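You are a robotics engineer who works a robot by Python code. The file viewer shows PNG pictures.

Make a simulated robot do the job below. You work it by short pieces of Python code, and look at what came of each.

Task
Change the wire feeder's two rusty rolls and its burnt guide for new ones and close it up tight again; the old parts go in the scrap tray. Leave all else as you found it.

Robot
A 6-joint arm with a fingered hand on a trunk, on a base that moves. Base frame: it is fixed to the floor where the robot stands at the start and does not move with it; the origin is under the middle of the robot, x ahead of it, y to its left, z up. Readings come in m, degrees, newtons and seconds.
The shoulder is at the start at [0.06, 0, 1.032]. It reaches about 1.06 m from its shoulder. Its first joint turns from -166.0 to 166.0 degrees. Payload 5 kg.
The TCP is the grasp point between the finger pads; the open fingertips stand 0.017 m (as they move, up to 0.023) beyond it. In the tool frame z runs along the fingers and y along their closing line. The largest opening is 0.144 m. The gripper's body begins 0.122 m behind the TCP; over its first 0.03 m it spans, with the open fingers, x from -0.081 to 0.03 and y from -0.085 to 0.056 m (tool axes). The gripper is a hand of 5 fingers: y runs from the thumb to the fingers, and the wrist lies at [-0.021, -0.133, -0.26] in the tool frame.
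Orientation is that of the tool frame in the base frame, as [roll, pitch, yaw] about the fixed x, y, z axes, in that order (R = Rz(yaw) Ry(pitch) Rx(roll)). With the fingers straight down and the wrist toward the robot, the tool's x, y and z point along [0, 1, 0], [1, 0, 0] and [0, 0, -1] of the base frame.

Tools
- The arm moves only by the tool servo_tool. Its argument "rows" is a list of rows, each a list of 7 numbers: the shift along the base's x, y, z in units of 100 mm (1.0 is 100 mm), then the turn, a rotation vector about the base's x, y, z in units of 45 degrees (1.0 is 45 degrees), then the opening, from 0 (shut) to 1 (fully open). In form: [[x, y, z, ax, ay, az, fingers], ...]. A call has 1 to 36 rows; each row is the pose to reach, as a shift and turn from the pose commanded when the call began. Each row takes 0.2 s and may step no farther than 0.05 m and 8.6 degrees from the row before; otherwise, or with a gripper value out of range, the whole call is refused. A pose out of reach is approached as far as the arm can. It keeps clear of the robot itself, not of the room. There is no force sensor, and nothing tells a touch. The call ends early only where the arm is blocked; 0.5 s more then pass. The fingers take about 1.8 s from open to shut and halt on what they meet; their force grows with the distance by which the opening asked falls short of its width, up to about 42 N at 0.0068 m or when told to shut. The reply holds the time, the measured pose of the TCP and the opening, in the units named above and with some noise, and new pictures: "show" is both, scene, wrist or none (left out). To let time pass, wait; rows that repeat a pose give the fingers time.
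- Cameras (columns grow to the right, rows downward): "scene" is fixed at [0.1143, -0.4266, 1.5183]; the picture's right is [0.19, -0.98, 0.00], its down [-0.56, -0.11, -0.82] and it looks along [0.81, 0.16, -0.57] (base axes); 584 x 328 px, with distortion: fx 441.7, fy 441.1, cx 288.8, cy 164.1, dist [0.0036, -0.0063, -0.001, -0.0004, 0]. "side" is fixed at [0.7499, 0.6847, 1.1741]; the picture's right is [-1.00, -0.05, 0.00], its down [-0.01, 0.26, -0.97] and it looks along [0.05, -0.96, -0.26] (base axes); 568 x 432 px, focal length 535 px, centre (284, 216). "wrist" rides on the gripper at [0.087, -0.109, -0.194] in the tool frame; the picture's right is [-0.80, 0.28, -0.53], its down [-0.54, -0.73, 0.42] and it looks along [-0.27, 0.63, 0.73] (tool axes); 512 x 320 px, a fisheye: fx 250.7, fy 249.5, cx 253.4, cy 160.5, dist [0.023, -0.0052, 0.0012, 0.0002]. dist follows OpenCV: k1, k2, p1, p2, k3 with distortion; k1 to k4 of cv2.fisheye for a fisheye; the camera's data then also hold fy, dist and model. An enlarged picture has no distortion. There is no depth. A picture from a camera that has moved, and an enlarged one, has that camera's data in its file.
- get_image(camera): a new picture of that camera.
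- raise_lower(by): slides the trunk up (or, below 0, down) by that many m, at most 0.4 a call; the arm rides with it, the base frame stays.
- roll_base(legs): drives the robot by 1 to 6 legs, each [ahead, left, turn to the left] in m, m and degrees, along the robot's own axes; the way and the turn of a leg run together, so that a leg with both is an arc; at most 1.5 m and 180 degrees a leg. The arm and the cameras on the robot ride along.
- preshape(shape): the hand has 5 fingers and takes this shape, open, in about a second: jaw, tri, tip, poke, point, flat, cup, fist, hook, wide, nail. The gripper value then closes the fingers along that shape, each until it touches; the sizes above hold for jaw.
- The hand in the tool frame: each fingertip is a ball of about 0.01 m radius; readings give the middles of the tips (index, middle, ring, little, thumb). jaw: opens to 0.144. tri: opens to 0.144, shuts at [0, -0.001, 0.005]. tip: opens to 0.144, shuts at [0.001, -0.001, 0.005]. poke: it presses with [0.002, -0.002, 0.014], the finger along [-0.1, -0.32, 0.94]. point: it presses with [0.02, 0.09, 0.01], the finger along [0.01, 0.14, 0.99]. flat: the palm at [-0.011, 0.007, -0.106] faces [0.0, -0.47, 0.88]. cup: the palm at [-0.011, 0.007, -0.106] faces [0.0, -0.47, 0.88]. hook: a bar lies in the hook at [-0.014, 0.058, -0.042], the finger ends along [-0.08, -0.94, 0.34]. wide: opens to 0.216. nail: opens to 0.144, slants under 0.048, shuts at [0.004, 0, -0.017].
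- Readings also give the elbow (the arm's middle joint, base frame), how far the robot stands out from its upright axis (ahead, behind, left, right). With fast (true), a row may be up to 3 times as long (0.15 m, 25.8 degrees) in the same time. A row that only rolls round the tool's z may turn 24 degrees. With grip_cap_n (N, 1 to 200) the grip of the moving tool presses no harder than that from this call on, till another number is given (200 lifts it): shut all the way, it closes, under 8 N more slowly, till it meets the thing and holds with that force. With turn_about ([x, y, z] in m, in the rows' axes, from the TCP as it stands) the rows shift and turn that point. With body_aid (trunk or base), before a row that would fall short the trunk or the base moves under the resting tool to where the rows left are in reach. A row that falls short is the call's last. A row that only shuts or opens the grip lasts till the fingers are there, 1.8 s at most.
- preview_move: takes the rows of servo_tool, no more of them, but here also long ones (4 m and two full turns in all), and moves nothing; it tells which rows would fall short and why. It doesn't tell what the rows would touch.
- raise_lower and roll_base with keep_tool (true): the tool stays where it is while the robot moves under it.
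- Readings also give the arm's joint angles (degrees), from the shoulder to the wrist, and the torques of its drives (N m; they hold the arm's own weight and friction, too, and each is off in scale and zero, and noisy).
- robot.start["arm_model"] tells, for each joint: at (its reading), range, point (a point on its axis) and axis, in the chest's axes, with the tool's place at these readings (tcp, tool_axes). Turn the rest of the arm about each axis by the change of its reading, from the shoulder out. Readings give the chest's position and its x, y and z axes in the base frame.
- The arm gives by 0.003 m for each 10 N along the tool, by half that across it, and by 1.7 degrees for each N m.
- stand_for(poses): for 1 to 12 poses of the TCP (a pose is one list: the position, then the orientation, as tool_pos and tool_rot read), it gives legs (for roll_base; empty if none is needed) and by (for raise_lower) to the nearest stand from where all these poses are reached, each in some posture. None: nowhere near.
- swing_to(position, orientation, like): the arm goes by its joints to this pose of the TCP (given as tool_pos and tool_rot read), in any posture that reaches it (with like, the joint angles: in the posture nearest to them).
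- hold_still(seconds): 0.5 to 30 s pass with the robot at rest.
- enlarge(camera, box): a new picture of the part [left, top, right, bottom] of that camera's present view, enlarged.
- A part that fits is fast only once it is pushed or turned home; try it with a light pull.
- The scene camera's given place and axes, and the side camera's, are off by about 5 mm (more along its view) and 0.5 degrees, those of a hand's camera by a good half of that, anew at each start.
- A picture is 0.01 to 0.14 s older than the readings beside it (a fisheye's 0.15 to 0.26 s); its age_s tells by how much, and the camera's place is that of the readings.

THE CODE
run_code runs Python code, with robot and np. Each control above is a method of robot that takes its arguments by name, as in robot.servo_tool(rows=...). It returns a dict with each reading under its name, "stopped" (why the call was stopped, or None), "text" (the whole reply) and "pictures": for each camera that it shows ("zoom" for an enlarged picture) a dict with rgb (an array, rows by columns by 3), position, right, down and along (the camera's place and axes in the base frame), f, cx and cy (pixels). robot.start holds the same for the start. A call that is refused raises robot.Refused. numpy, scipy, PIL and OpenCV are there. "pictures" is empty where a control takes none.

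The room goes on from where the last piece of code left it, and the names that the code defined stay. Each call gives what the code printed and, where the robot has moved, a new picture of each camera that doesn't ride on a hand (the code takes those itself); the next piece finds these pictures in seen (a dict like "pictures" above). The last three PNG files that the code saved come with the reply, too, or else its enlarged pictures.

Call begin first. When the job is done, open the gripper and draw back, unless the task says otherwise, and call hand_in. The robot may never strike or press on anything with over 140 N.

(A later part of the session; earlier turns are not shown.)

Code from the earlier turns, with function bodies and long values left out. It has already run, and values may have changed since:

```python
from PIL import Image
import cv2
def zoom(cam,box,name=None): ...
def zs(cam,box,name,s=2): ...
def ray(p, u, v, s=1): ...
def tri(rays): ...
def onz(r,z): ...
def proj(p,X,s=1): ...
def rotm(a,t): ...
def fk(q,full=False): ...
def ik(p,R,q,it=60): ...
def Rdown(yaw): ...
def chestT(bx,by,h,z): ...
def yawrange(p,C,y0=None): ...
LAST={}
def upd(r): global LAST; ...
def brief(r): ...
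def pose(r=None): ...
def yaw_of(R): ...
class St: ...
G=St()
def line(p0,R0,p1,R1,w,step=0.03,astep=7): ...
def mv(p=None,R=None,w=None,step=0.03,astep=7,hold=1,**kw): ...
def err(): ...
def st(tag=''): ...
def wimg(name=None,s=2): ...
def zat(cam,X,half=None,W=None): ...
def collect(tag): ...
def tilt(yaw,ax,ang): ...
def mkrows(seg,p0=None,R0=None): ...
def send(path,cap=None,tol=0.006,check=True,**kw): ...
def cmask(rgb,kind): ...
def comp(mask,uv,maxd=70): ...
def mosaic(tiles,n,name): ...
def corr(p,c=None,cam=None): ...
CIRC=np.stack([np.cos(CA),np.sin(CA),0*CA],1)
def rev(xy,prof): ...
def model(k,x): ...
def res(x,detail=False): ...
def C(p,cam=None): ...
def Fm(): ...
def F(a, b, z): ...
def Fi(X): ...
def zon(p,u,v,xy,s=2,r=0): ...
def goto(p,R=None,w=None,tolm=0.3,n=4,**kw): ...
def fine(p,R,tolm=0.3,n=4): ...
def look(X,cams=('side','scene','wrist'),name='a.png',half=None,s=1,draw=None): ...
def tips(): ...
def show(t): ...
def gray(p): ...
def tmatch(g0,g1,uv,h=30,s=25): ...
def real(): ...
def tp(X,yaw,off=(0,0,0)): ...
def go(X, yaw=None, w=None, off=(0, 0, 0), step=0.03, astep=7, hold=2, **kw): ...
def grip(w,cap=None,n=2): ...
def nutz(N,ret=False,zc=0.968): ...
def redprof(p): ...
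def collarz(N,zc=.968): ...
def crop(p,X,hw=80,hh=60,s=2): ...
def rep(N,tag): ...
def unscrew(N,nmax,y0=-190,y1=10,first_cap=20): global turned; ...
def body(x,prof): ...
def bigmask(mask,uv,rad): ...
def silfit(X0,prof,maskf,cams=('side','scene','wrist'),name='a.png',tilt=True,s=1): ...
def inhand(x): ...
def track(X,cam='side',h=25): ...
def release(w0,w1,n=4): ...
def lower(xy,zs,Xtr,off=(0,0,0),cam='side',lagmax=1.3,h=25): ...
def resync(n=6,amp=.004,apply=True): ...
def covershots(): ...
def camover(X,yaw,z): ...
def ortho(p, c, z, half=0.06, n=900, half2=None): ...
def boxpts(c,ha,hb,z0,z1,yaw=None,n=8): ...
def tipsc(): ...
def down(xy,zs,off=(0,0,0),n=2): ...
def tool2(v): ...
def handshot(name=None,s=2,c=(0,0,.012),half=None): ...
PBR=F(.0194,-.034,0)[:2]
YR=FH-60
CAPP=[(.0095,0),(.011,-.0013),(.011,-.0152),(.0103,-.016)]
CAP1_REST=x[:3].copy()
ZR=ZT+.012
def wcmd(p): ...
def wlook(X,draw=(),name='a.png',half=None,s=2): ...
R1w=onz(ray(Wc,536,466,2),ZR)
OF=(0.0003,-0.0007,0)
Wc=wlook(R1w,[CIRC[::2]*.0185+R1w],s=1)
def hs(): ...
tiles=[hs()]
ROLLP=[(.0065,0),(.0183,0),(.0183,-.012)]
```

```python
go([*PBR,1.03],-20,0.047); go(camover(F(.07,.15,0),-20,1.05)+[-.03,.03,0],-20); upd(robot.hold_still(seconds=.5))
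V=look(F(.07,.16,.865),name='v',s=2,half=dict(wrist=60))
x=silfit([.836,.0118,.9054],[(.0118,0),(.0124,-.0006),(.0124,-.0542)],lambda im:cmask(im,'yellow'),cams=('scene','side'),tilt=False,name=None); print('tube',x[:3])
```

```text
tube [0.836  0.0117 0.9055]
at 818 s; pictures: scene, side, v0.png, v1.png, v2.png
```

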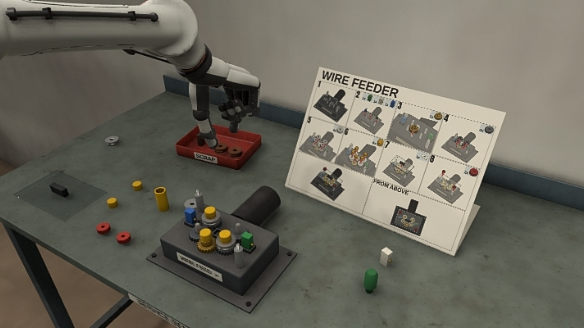

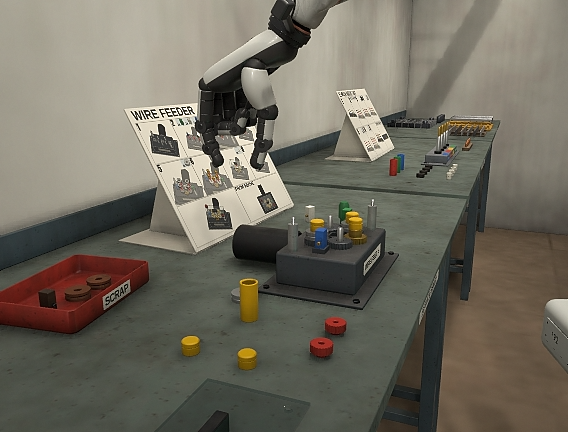

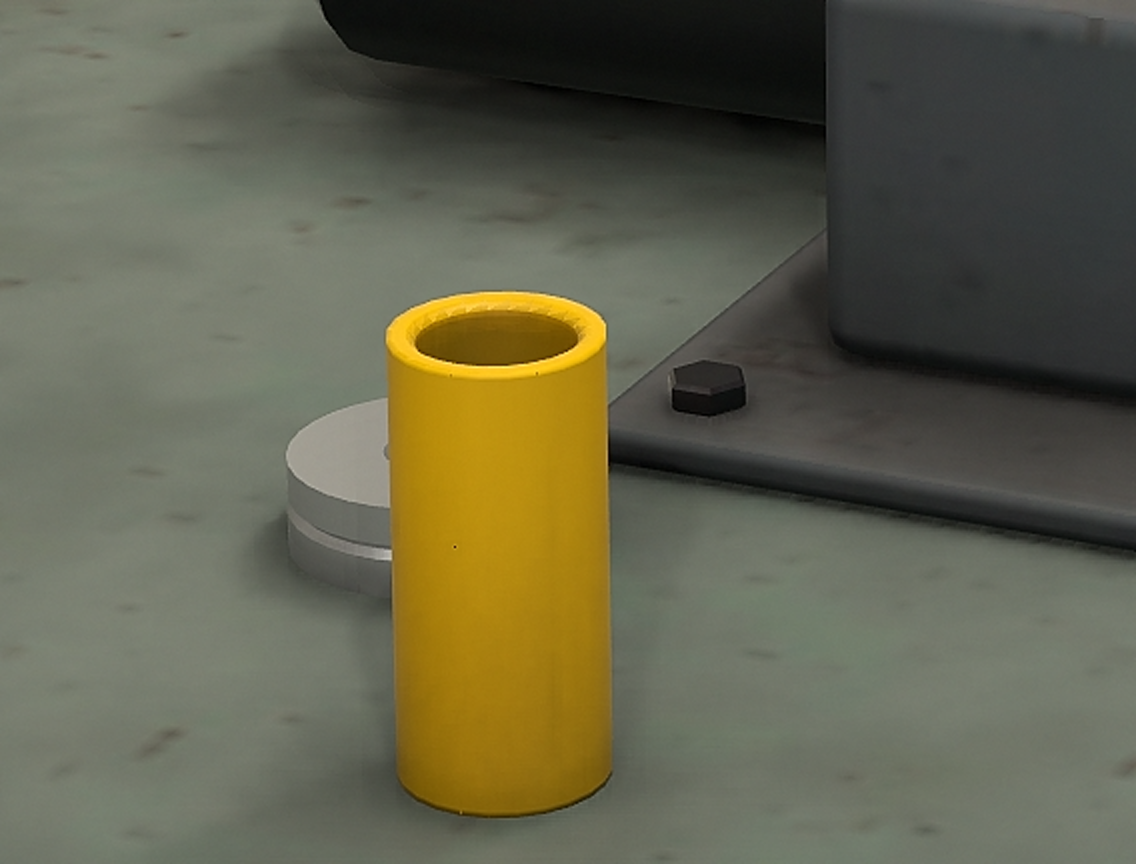

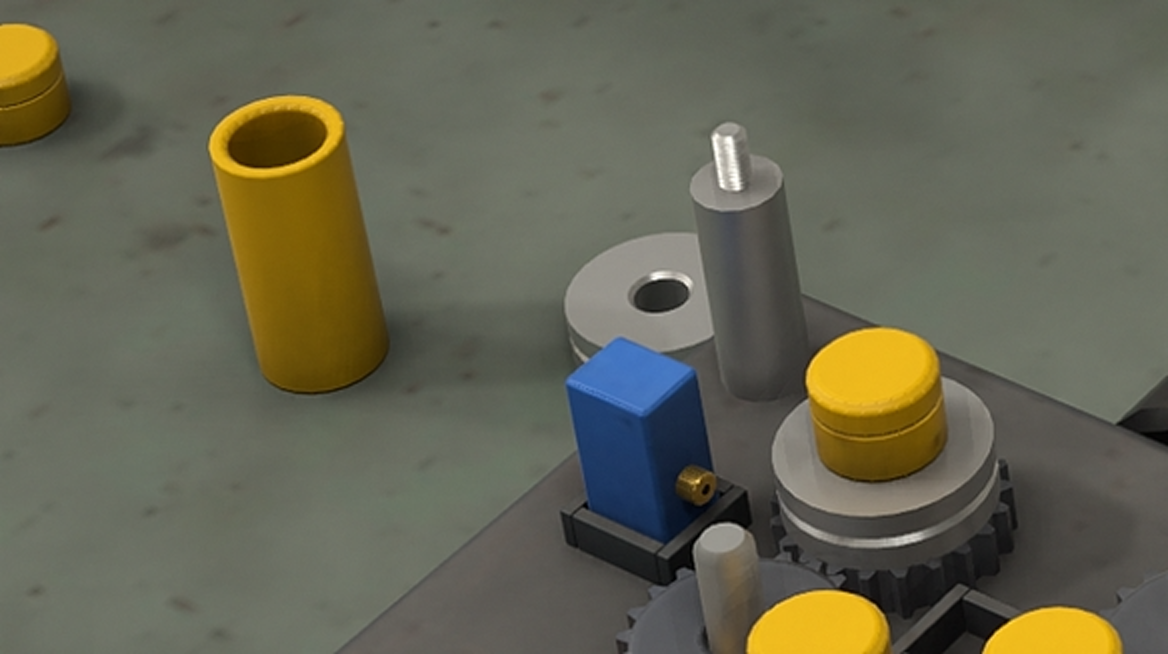

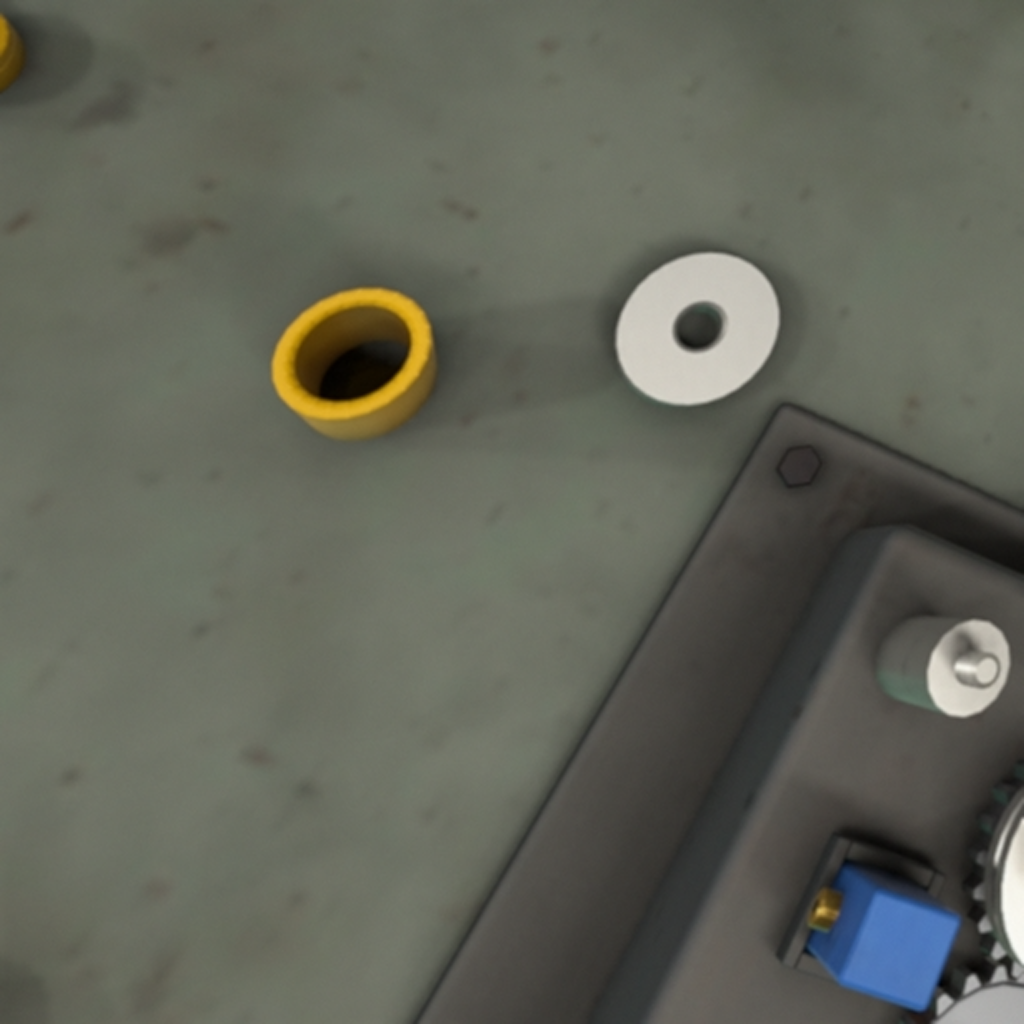

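```python
RA,e=tri([ray(V['scene'],661,291,2),ray(V['wrist'],699,326,2)]); print(RA,e,Fi(RA))
RA=onz(ray(V['scene'],661,291,2),ZR); print(RA,Fi(RA))
go([*RA[:2],1.0],-15,.047); resync(6,.003); go([*RA[:2],.92],off=OF,step=.015); st()
V=look([*RA[:2],.92],name='b.png',cams=('side','scene'),half=dict(side=90,scene=90))
go([*RA[:2],.885],off=OF,step=.01); upd(robot.hold_still(seconds=.5)); st(); print(LAST['joint torques'])
Wc=wlook(RA,[CIRC[::2]*.0185+RA,CIRC[::4]*.0065+RA,tipsc()])
```

```text
[ 0.8519 -0.0527  0.8624] [0.0009, 0.0009] [0.0908 0.1586 0.8624]
[ 0.8522 -0.0535  0.8627] [0.0913 0.1579 0.8627]
resync mean [-1.81  0.27 -0.18] sd [0.25 0.51 0.2 ] rot [0.15 0.17 0.  ]
 t 825.3 pos [ 0.853  -0.0522  0.9204] yaw -15.0 w 0.0477 err [0.2 1.8 0.4] [-0.24 -0.14  0.  ] q [9.5, 7.3, 0.0, 116.8, -16.0, 22.0, 8.5]
 t 827.1 pos [ 0.8539 -0.0549  0.8857] yaw -15.0 w 0.0477 err [ 1.1 -0.9  0.7] [-0.27 -0.24  0.  ] q [9.5, 10.3, 0.0, 118.6, -17.8, 16.6, 13.3]
[-0.89, -21.49, 2.07, -15.23, 0.06, -1.93, -0.17]
at 827 s; pictures: scene, side, b.png, a.png
```

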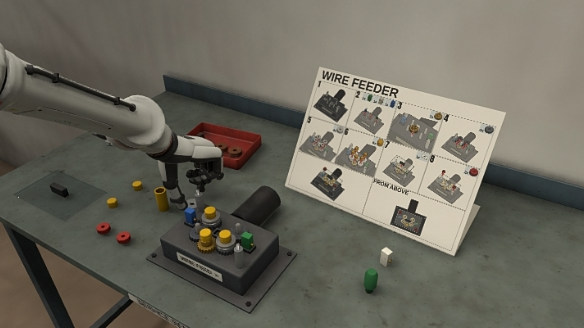

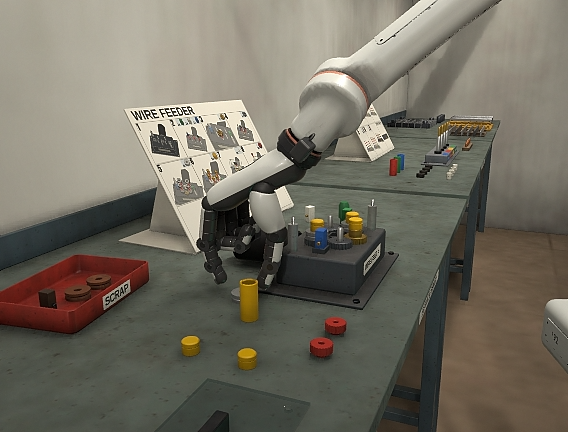

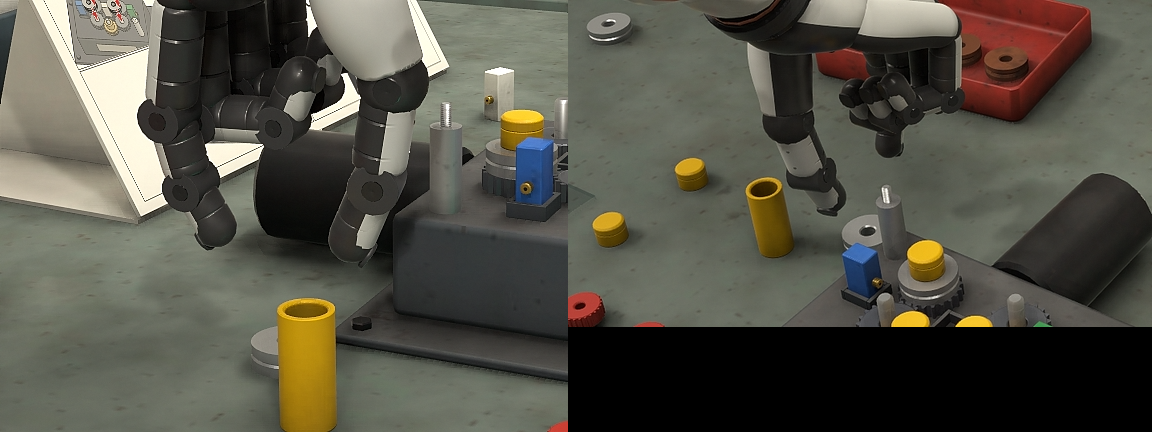

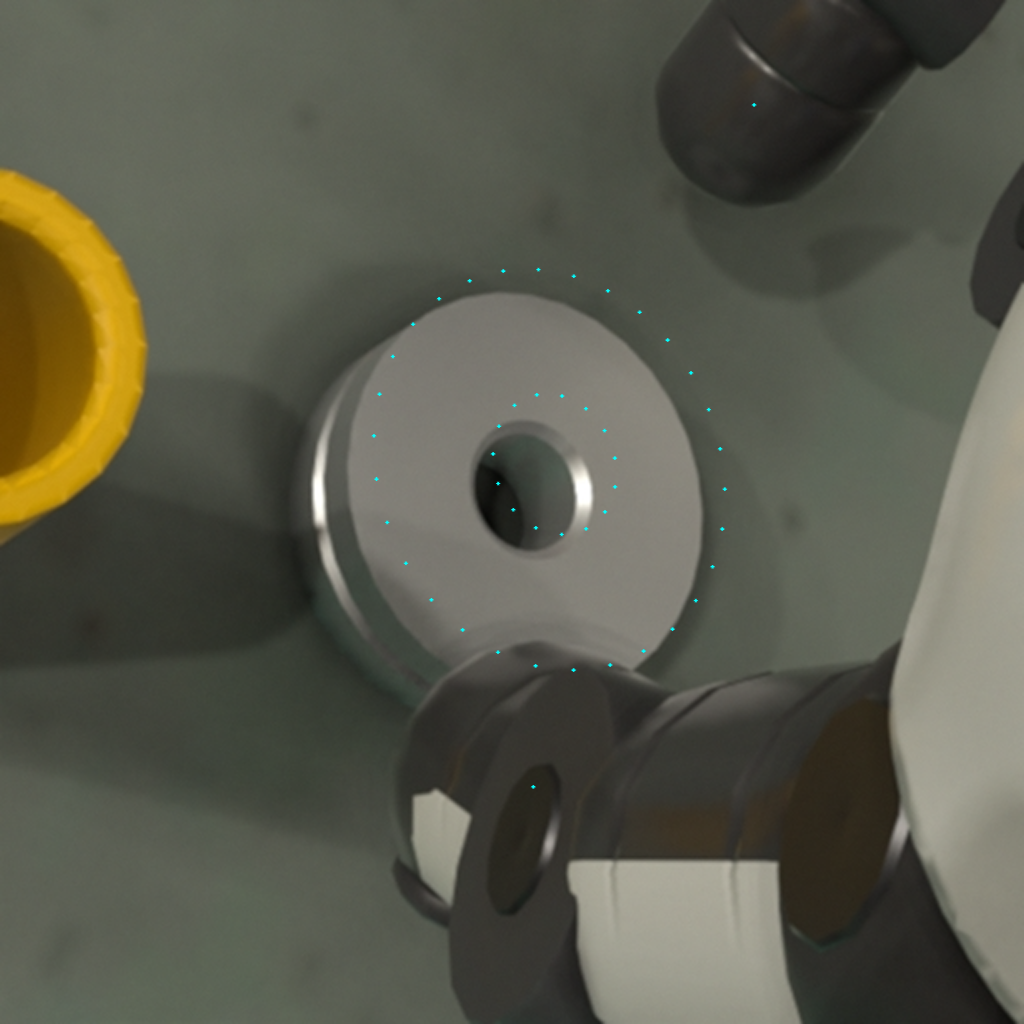

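```python
def grads(p,sig=1.0):
    f=cv2.GaussianBlur(p['rgb'].astype(np.float32),(0,0),sig)
    return cv2.Sobel(f,cv2.CV_32F,1,0)/8,cv2.Sobel(f,cv2.CV_32F,0,1)/8
def edgescore(p,gxy,curves,capv=6):
    s=0
    for P in curves:
        uv=proj(p,P); t=np.roll(uv,-1,0)-np.roll(uv,1,0); t/=np.linalg.norm(t,axis=1)[:,None]+1e-9
        u=uv[:,0].astype(np.float32)[None]; v=uv[:,1].astype(np.float32)[None]
        gx=cv2.remap(gxy[0],u,v,cv2.INTER_LINEAR)[0]; gy=cv2.remap(gxy[1],u,v,cv2.INTER_LINEAR)[0]
        gn=np.linalg.norm(gx*t[:,1:2]-gy*t[:,0:1],axis=1); gt=np.linalg.norm(gx*t[:,0:1]+gy*t[:,1:2],axis=1)
        s+=np.tanh(np.clip(gn-gt,0,None)/capv/1.7).sum()
    return s
from scipy.optimize import minimize
def findxy(p,X0,radii,rng=.004):
    g=grads(p,1.3); X0=np.array(X0,float)
    f=lambda d: -edgescore(p,g,[CIRC*r+X0+[d[0],d[1],dz] for r,dz in radii])
    gr=np.arange(-rng,rng+1e-9,.0004); best=min(((f((a,b)),a,b) for a in gr for b in gr))
    o=minimize(lambda d:f(d/1000),np.array(best[1:])*1000,method='Nelder-Mead',options=dict(xatol=.01,initial_simplex=np.array(best[1:])*1000+np.array([[0,0],[.3,0],[0,.3]])))
    return X0+[o.x[0]/1000,o.x[1]/1000,0],-o.fun
RR=[(.0183,0),(.0183,0),(.0063,0)]
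def centre_on(X,radii,zs,off,name='a.png'):
    X=np.array(X,float)
    for z in zs:
        go([*X[:2],z],off=off,step=.005); upd(robot.hold_still(seconds=.5))
        p=wcmd(C(zat('wrist',X))); X2,s=findxy(p,X,radii); print('z',z,'shift',((X2-X)*1000).round(1),'score %.0f'%s,'in tool',(G.R.T@(X2-G.p)*1000).round(1),err()[0].round(1)); X=X2
    wlook(X,[CIRC[::2]*r+X+[0,0,dz] for r,dz in radii],name=name,s=1)
    return X
RA=centre_on(onz(ray(Wc,532,486,2),ZR),RR,(.879,.872,.870),OF)
down(RA,(.868,.867,.866),OF)
```

```text
z 0.879 shift [-0.7 -0.7  0. ] score 148 in tool [-0.5 -1.2 16.3] [1.4 0.4 0.4]
z 0.872 shift [ 0.2 -2.1  0. ] score 142 in tool [-1.7 -0.   9.3] [1.6 1.5 0.5]
z 0.87 shift [1.1 3.1 0. ] score 143 in tool [ 3.6 -0.5  7.3] [ 0.7 -0.9  1.2]
0.8680 err [0.5 0.4 1. ] w 0.0477 tq [-1.23, -20.53, 1.98, -15.14, 0.0, -1.7, -0.21] [0.0002, 0.0339, 0.0061] [0.0004, -0.0355, 0.0034]
0.8670 err [0.9 0.5 0.9] w 0.0477 tq [-1.26, -21.14, 2.24, -14.55, -0.05, -1.84, -0.25] [0.0002, 0.0339, 0.0061] [0.0004, -0.0355, 0.0034]
0.8660 err [ 1.5 -0.8  1.8] w 0.0479 tq [-1.04, -19.89, 1.76, -13.75, 0.01, -1.72, -0.1] [0.0002, 0.0339, 0.0061] [0.0004, -0.0355, 0.0034]
at 833 s; pictures: scene, side, a.png
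```

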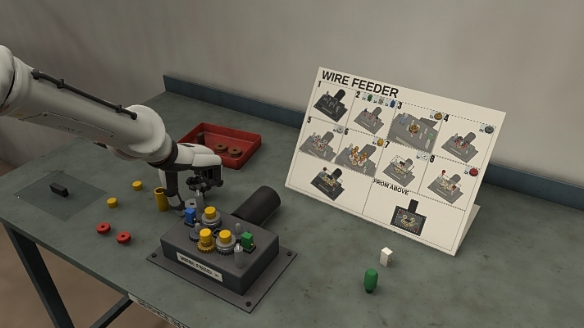

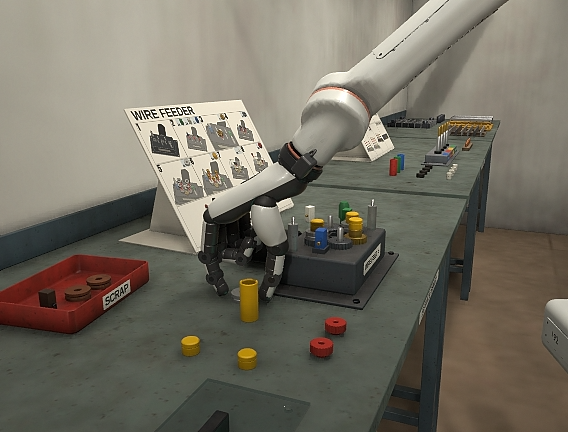

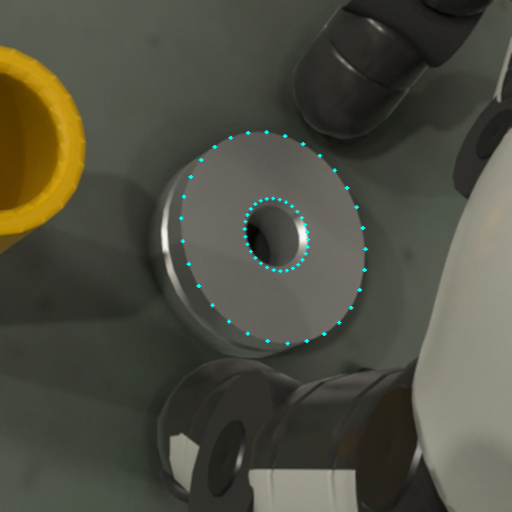

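```python
def nudge(X,radii,z,off,tol=(.6,1.2),n=8,gain=.6,zreal=None):
    X=np.array(X,float); aim=X.copy()
    for i in range(n):
        go([*aim[:2],z],off=off,step=.005); upd(robot.hold_still(seconds=.5))
        p=wcmd(C(zat('wrist',X)))
        if zreal is not None: p['position']=p['position']+[0,0,zreal-z]
        X,s=findxy(p,aim,radii); e=(G.R.T@(X-G.p)-np.array(off))[:2]*1000; print('in tool err',e.round(1),'score %.0f'%s,err()[0].round(1))
        if abs(e[0])<tol[0] and abs(e[1])<tol[1]: break
        aim=aim+gain*(X-aim)
    return aim
RA=nudge(RA,RR,.8675,OF,zreal=.868)
down(RA,(.866,),OF)
print(grip(0,cap=7,n=3),LAST['fingertips'][0],LAST['fingertips'][4])
tiles=[hs()]
down(RA,(.868,.8705),OF); tiles.append(hs())
go(F(.145,.158,.8705),off=OF,step=.008); tiles.append(hs()); print(LAST['grip_width'])
mosaic(tiles,3,'a.png')
V=look(tool2((0,0,.008)),name='v',s=2,cams=('side',))
```

```text
in tool err [ 1.5 -0.6] score 137 [ 1.3 -0.8  0.5]
in tool err [-3.8 -1. ] score 139 [0.8 0.5 1.5]
in tool err [1.7 2. ] score 139 [ 0.8 -1.   0. ]
in tool err [0.2 1. ] score 140 [-0.1 -0.5  0.9]
0.8660 err [0.5 0.2 1.2] w 0.0473 tq [0.02, -19.89, 2.22, -14.12, 0.05, -1.56, -0.14] [0.0002, 0.0339, 0.0061] [0.0004, -0.0355, 0.0034]
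0.0343 [-0.0002, 0.0263, 0.0052] [0.0001, -0.0282, 0.0048]
0.8680 err [ 0.2  0.1 -0.3] w 0.033 tq [-0.8, -21.25, 2.29, -15.05, 0.02, -2.01, -0.09] [0.0007, 0.0249, 0.0057] [0.0001, -0.0282, 0.0048]
0.8705 err [0.8 0.6 0.2] w 0.033 tq [-1.72, -21.06, 1.87, -15.83, 0.12, -1.91, -0.25] [0.0003, 0.0261, 0.0057] [0.0001, -0.0282, 0.0048]
0.033
at 844 s; pictures: scene, side, a.png, v0.png
```

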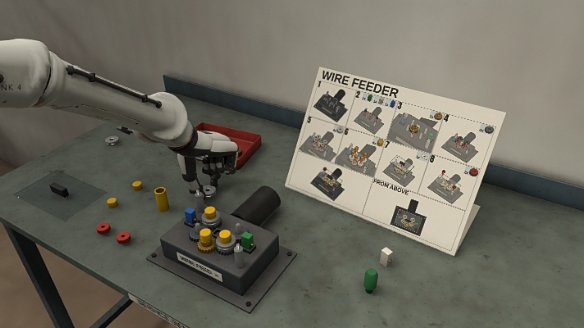

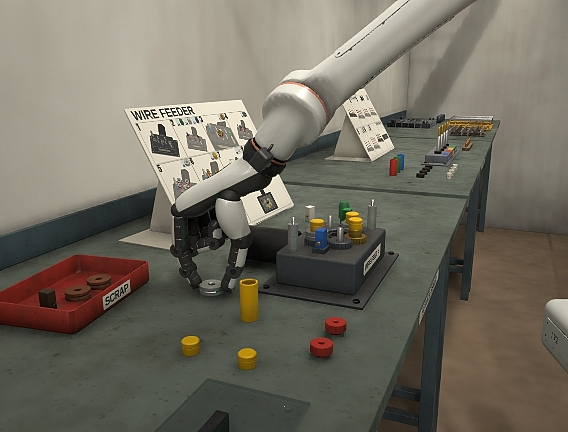

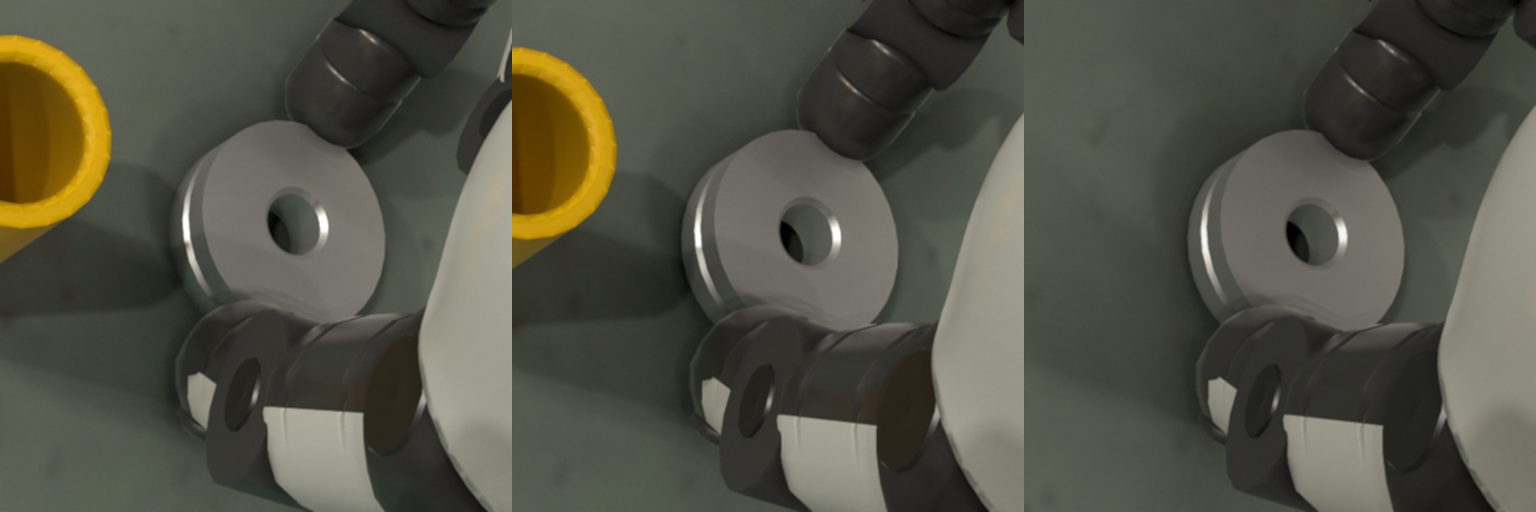

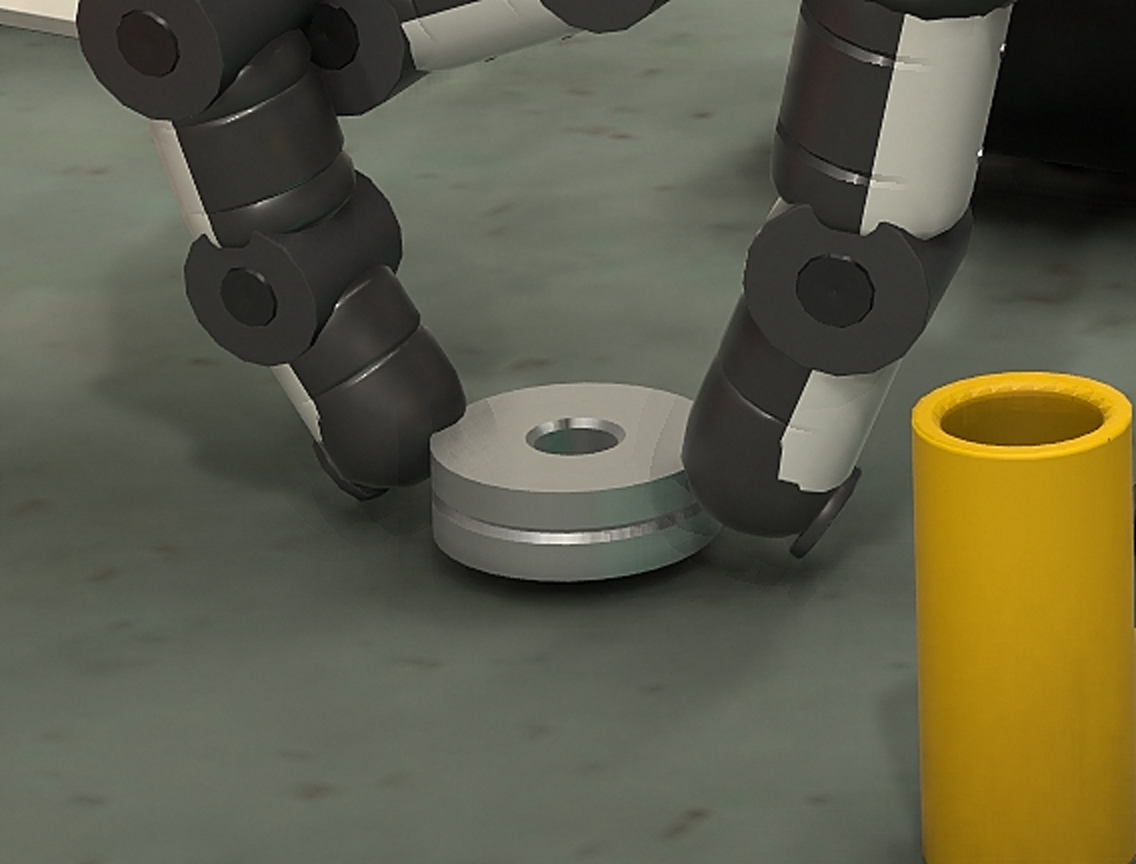

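```python
tiles=[hs()]
for b in (.21,.27,.325):
    go(F(.145,b,.8705),-20,off=OF,step=.008,astep=1); tiles.append(hs()); print(LAST['grip_width'],LAST['fingertips'][0],LAST['fingertips'][4])
mosaic([t[100:400,120:420] for t in tiles],4,'a.png')
V=look(tool2((0,0,.008)),name='b.png',cams=('side','scene'))
```

```text
0.0331 [0.0003, 0.0261, 0.0057] [0.0001, -0.0282, 0.0048]
0.0331 [0.0003, 0.0261, 0.0057] [0.0001, -0.0282, 0.0048]
0.0329 [0.0003, 0.0261, 0.0057] [0.001, -0.0276, 0.0034]
at 850 s; pictures: scene, side, a.png, b.png
```

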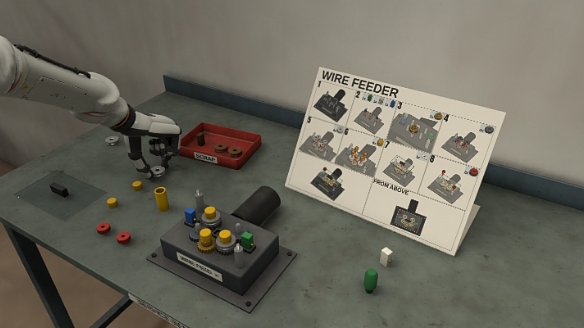

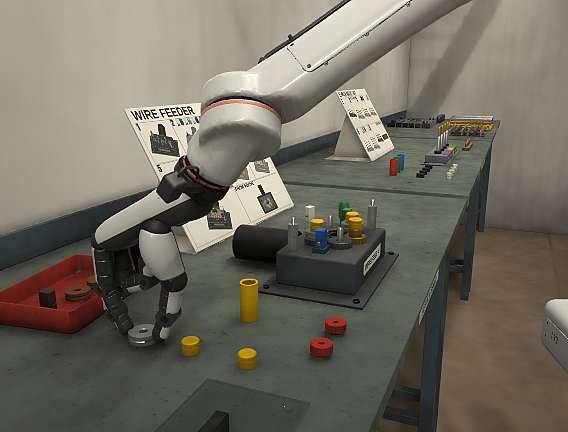

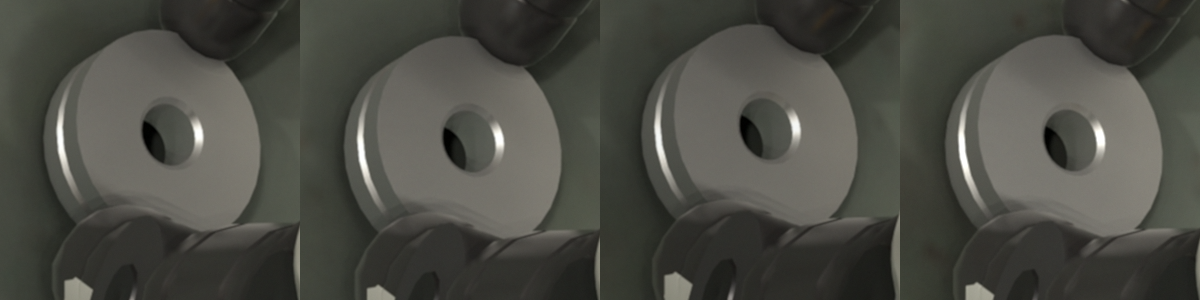

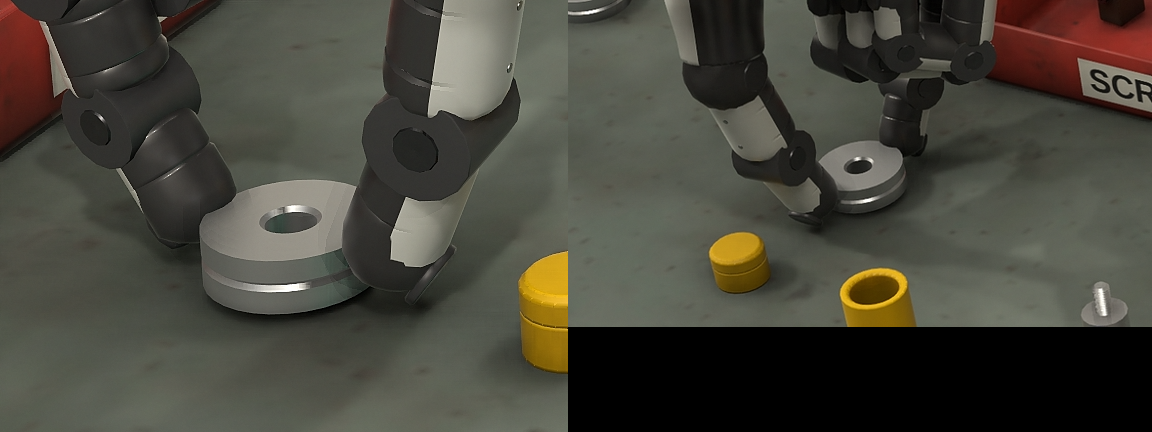

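```python
def find3d(pics,X0,radii,rng=.004):
    # find the centre in each picture, then triangulate
    rays=[]
    for p in pics:
        X,s=findxy(p,X0,radii,rng*1.6); d=X-p['position']; rays.append((p['position'],d/np.linalg.norm(d)))
    X,e=tri(rays); gs=[grads(p,1.0) for p in pics]
    f=lambda d: -sum(edgescore(p,g,[CIRC*r+X+d/1000+[0,0,dz] for r,dz in radii]) for p,g in zip(pics,gs))
    o=minimize(f,np.zeros(3),method='Nelder-Mead',options=dict(xatol=.01,initial_simplex=np.vstack([np.zeros(3),np.eye(3)*.3])))
    return X+o.x/1000,e
def overlay(pics,curves,X,name='a.png',hw=130):
    ims=[]
    for p in pics:
        im=cv2.resize(p['rgb'],None,fx=2,fy=2,interpolation=cv2.INTER_CUBIC)
        for D in curves:
            for u,v in proj(p,D,2): cv2.circle(im,(int(u*16),int(v*16)),14,(0,255,255),-1,cv2.LINE_AA,4)
        u,v=proj(p,X,2)[0].astype(int); ims.append(np.array(Image.fromarray(im).crop((u-2*hw,v-2*hw,u+2*hw,v+2*hw))))
    mosaic(ims,len(ims),name)
def rollpose(X0,cams=('side','scene'),name='a.png'):
    pics=[C(zat(c,X0)) for c in cams]; X,e=find3d(pics,X0,RR)
    print('roll top',X,e,'in tool',(G.R.T@(X-G.p)*1000).round(1))
    overlay(pics,[CIRC[::2]*.0183+X,CIRC[::4]*.0063+X,CIRC[::3]*.0183+X-[0,0,.012]],X,name); return X
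go(F(.145,.325,.888),off=OF,step=.005)
x=silfit(CAP1_REST,CAPP,lambda im:cmask(im,'yellow'),cams=('side','scene'),name=None,tilt=False); CAP1_REST=x[:3].copy(); print(CAP1_REST)
go([*CAP1_REST[:2],.887],off=OF,step=.008); print(LAST['grip_width'])
X=rollpose(tool2((0,0,.0045))); print((X-CAP1_REST)*1000)
```

```text
[0.8965 0.107  0.8672]
0.0329
roll top [0.898  0.1047 0.8819] [0.0001, 0.0001] in tool [-1.3  1.5  5.1]
[ 1.5179 -2.303  14.7511]
at 854 s; pictures: scene, side, a.png
```

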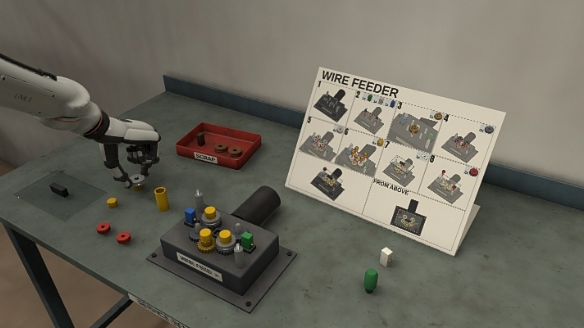

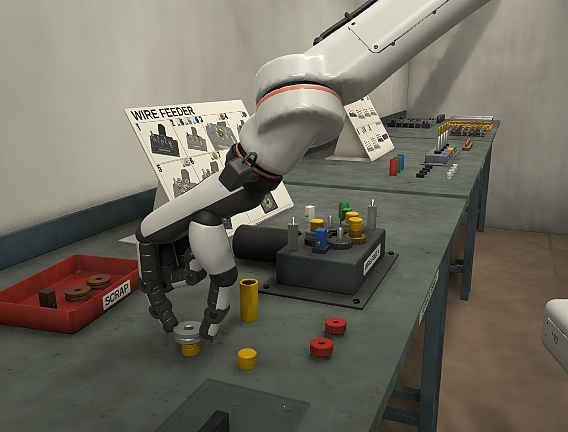

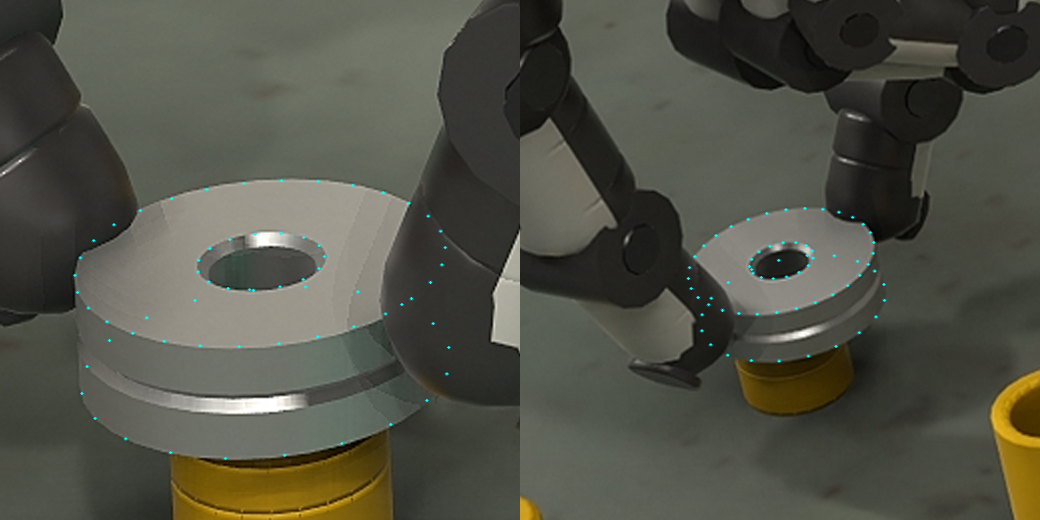

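```python
def shift(d,**kw): go(G.p+np.array(d,float),**kw)
shift(np.r_[(CAP1_REST-X)[:2],-.001]); X=rollpose(tool2((0,0,.0045)),name='a.png'); print((X-CAP1_REST)*1000)
shift(np.r_[(CAP1_REST-X)[:2]*.7,-(X[2]-CAP1_REST[2]-.012)-.0006],step=.001); X=rollpose(X-[0,0,.0015],name='a.png'); print((X-CAP1_REST)*1000)
```

```text
roll top [0.8966 0.1071 0.8811] [0.0001, 0.0001] in tool [-1.2  1.6  4.9]
[ 0.1663  0.0636 13.9687]
roll top [0.8966 0.1073 0.8794] [0.0, 0.0] in tool [-1.   1.6  4. ]
[ 0.1018  0.2588 12.2257]
at 856 s; pictures: scene, side, a.png
```

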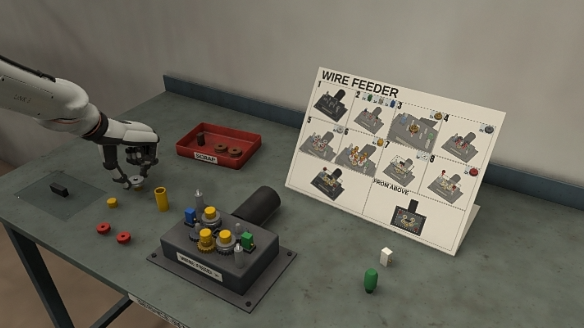

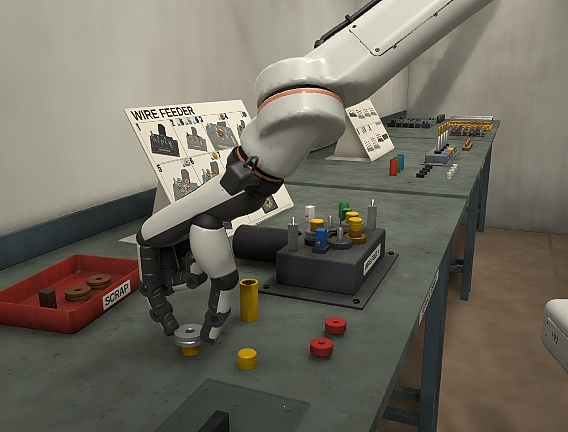

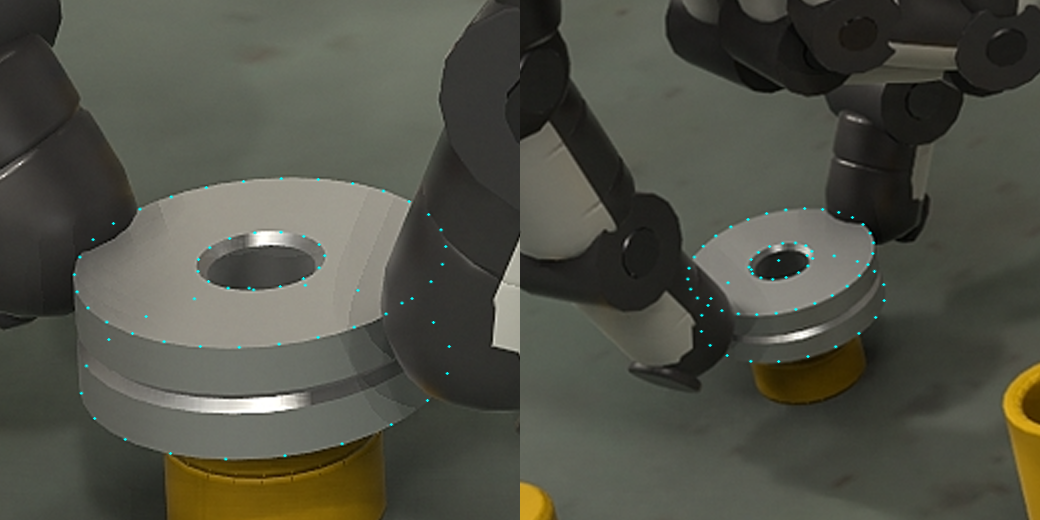

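```python
print(release(.034,.046,6))
X=rollpose(X,name='a.png')
zg=X[2]-.0005
aim=nudge(np.r_[tool2(OF)[:2],X[2]],RR,zg,OF)
print(grip(0,cap=10,n=3),LAST['fingertips'][0],LAST['fingertips'][4])
X=rollpose(X,name='a.png')
shift([0,0,.008],step=.002)
X=rollpose(X+[0,0,.008],name='b.png'); print(LAST['grip_width'])
```

```text
0.0457
roll top [0.8966 0.1073 0.8795] [0.0, 0.0] in tool [-1.   1.6  4. ]
in tool err [-2.7  0.3] score 128 [0.2 1.5 0.3]
in tool err [ 1.  -0.2] score 130 [0.5 0.4 0.7]
in tool err [0.7 0. ] score 128 [0.4 0.2 0.6]
in tool err [0.6 0. ] score 129 [ 0.2 -0.2  0.6]
in tool err [ 1.1 -1.3] score 128 [ 1.6 -0.7  0.9]
in tool err [-1.3  0.9] score 127 [1.2 0.4 0.1]
in tool err [-1.6 -0.2] score 130 [1.1 0.7 0. ]
in tool err [1.  0.2] score 127 [0.6 0.4 1.3]
0.0337 [0.0, 0.0255, 0.0045] [0.0003, -0.0283, 0.0039]
roll top [0.8958 0.1072 0.8795] [0.0001, 0.0001] in tool [-0.1  1.1 -0.6]
roll top [0.8965 0.1073 0.8866] [0.0001, 0.0001] in tool [0.3 1.7 0.4]
0.0337
at 871 s; pictures: scene, side, a.png, b.png
```

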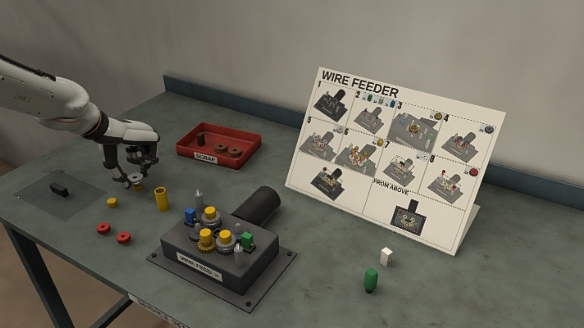

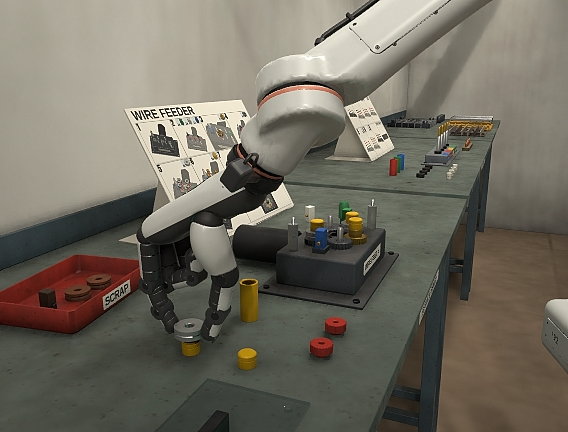

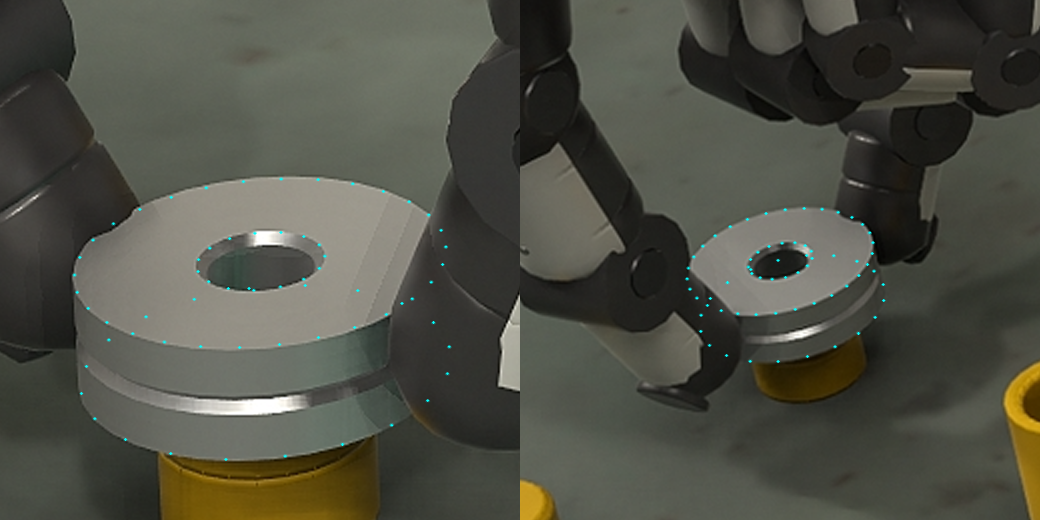

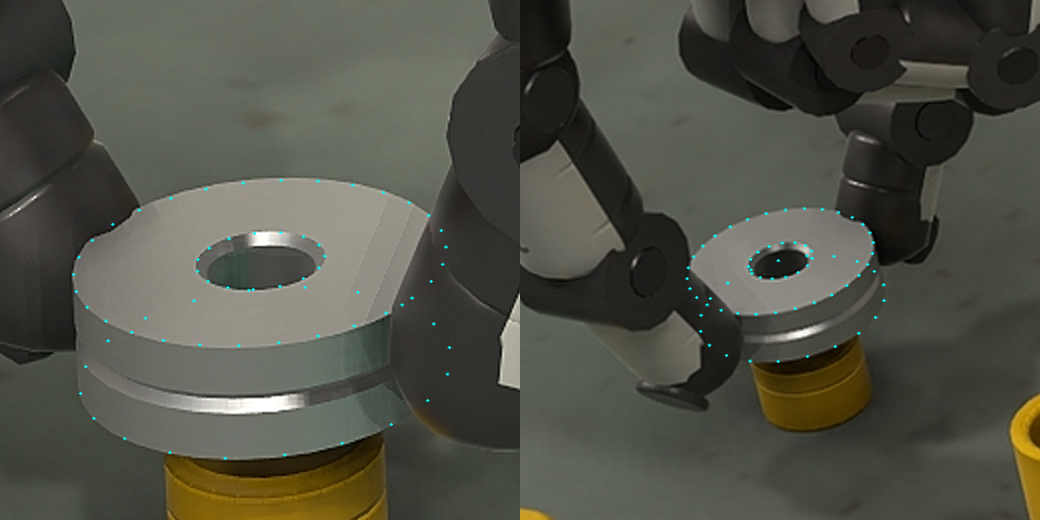

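```python
def carry(pts,step=.01,astep=3,wmin=.028,off=(0,0,0)):
    for X,yaw in pts:
        go(X,yaw,off=off,step=step,astep=astep,hold=1); print('w',LAST['grip_width'],end='; ')
        if LAST['grip_width']<wmin: raise RuntimeError('grip changed')
    print()
carry([(F(.085,.325,.905),-20),(F(.13,.27,.92),-20),(F(.13,.2,.96),-30),(F(.10,.12,.995),-50),(F(.05,.03,.995),-70),([*PBR,.98],YR),([*PBR,.962],YR)],off=(0,0,0))
upd(robot.hold_still(seconds=.5)); st()
PBR=np.array([.7190,-.2092])
def rolldraw(X): return [CIRC[::2]*.0183+X,CIRC[::4]*.0063+X,CIRC[::2]*.0183+X-[0,0,.012]]
X0=tool2((0,0.001,.0004))
V=look(X0-[0,0,.012],name='v',s=2,draw=rolldraw(X0)+[CIRC[::5]*.0035+[*PBR,.9417]])
```

```text
w 0.0337; w 0.0337; w 0.0337; w 0.0337; w 0.0344; w 0.0344; w 0.0344; 
 t 884.8 pos [ 0.7188 -0.2078  0.9626] yaw -80.1 w 0.0344 err [0.1 1.2 0.6] [-0.21  0.06  0.  ] q [16.2, -0.7, 0.0, 119.5, -59.9, 60.7, 72.4]
at 885 s; pictures: scene, side, v0.png, v1.png, v2.png
```

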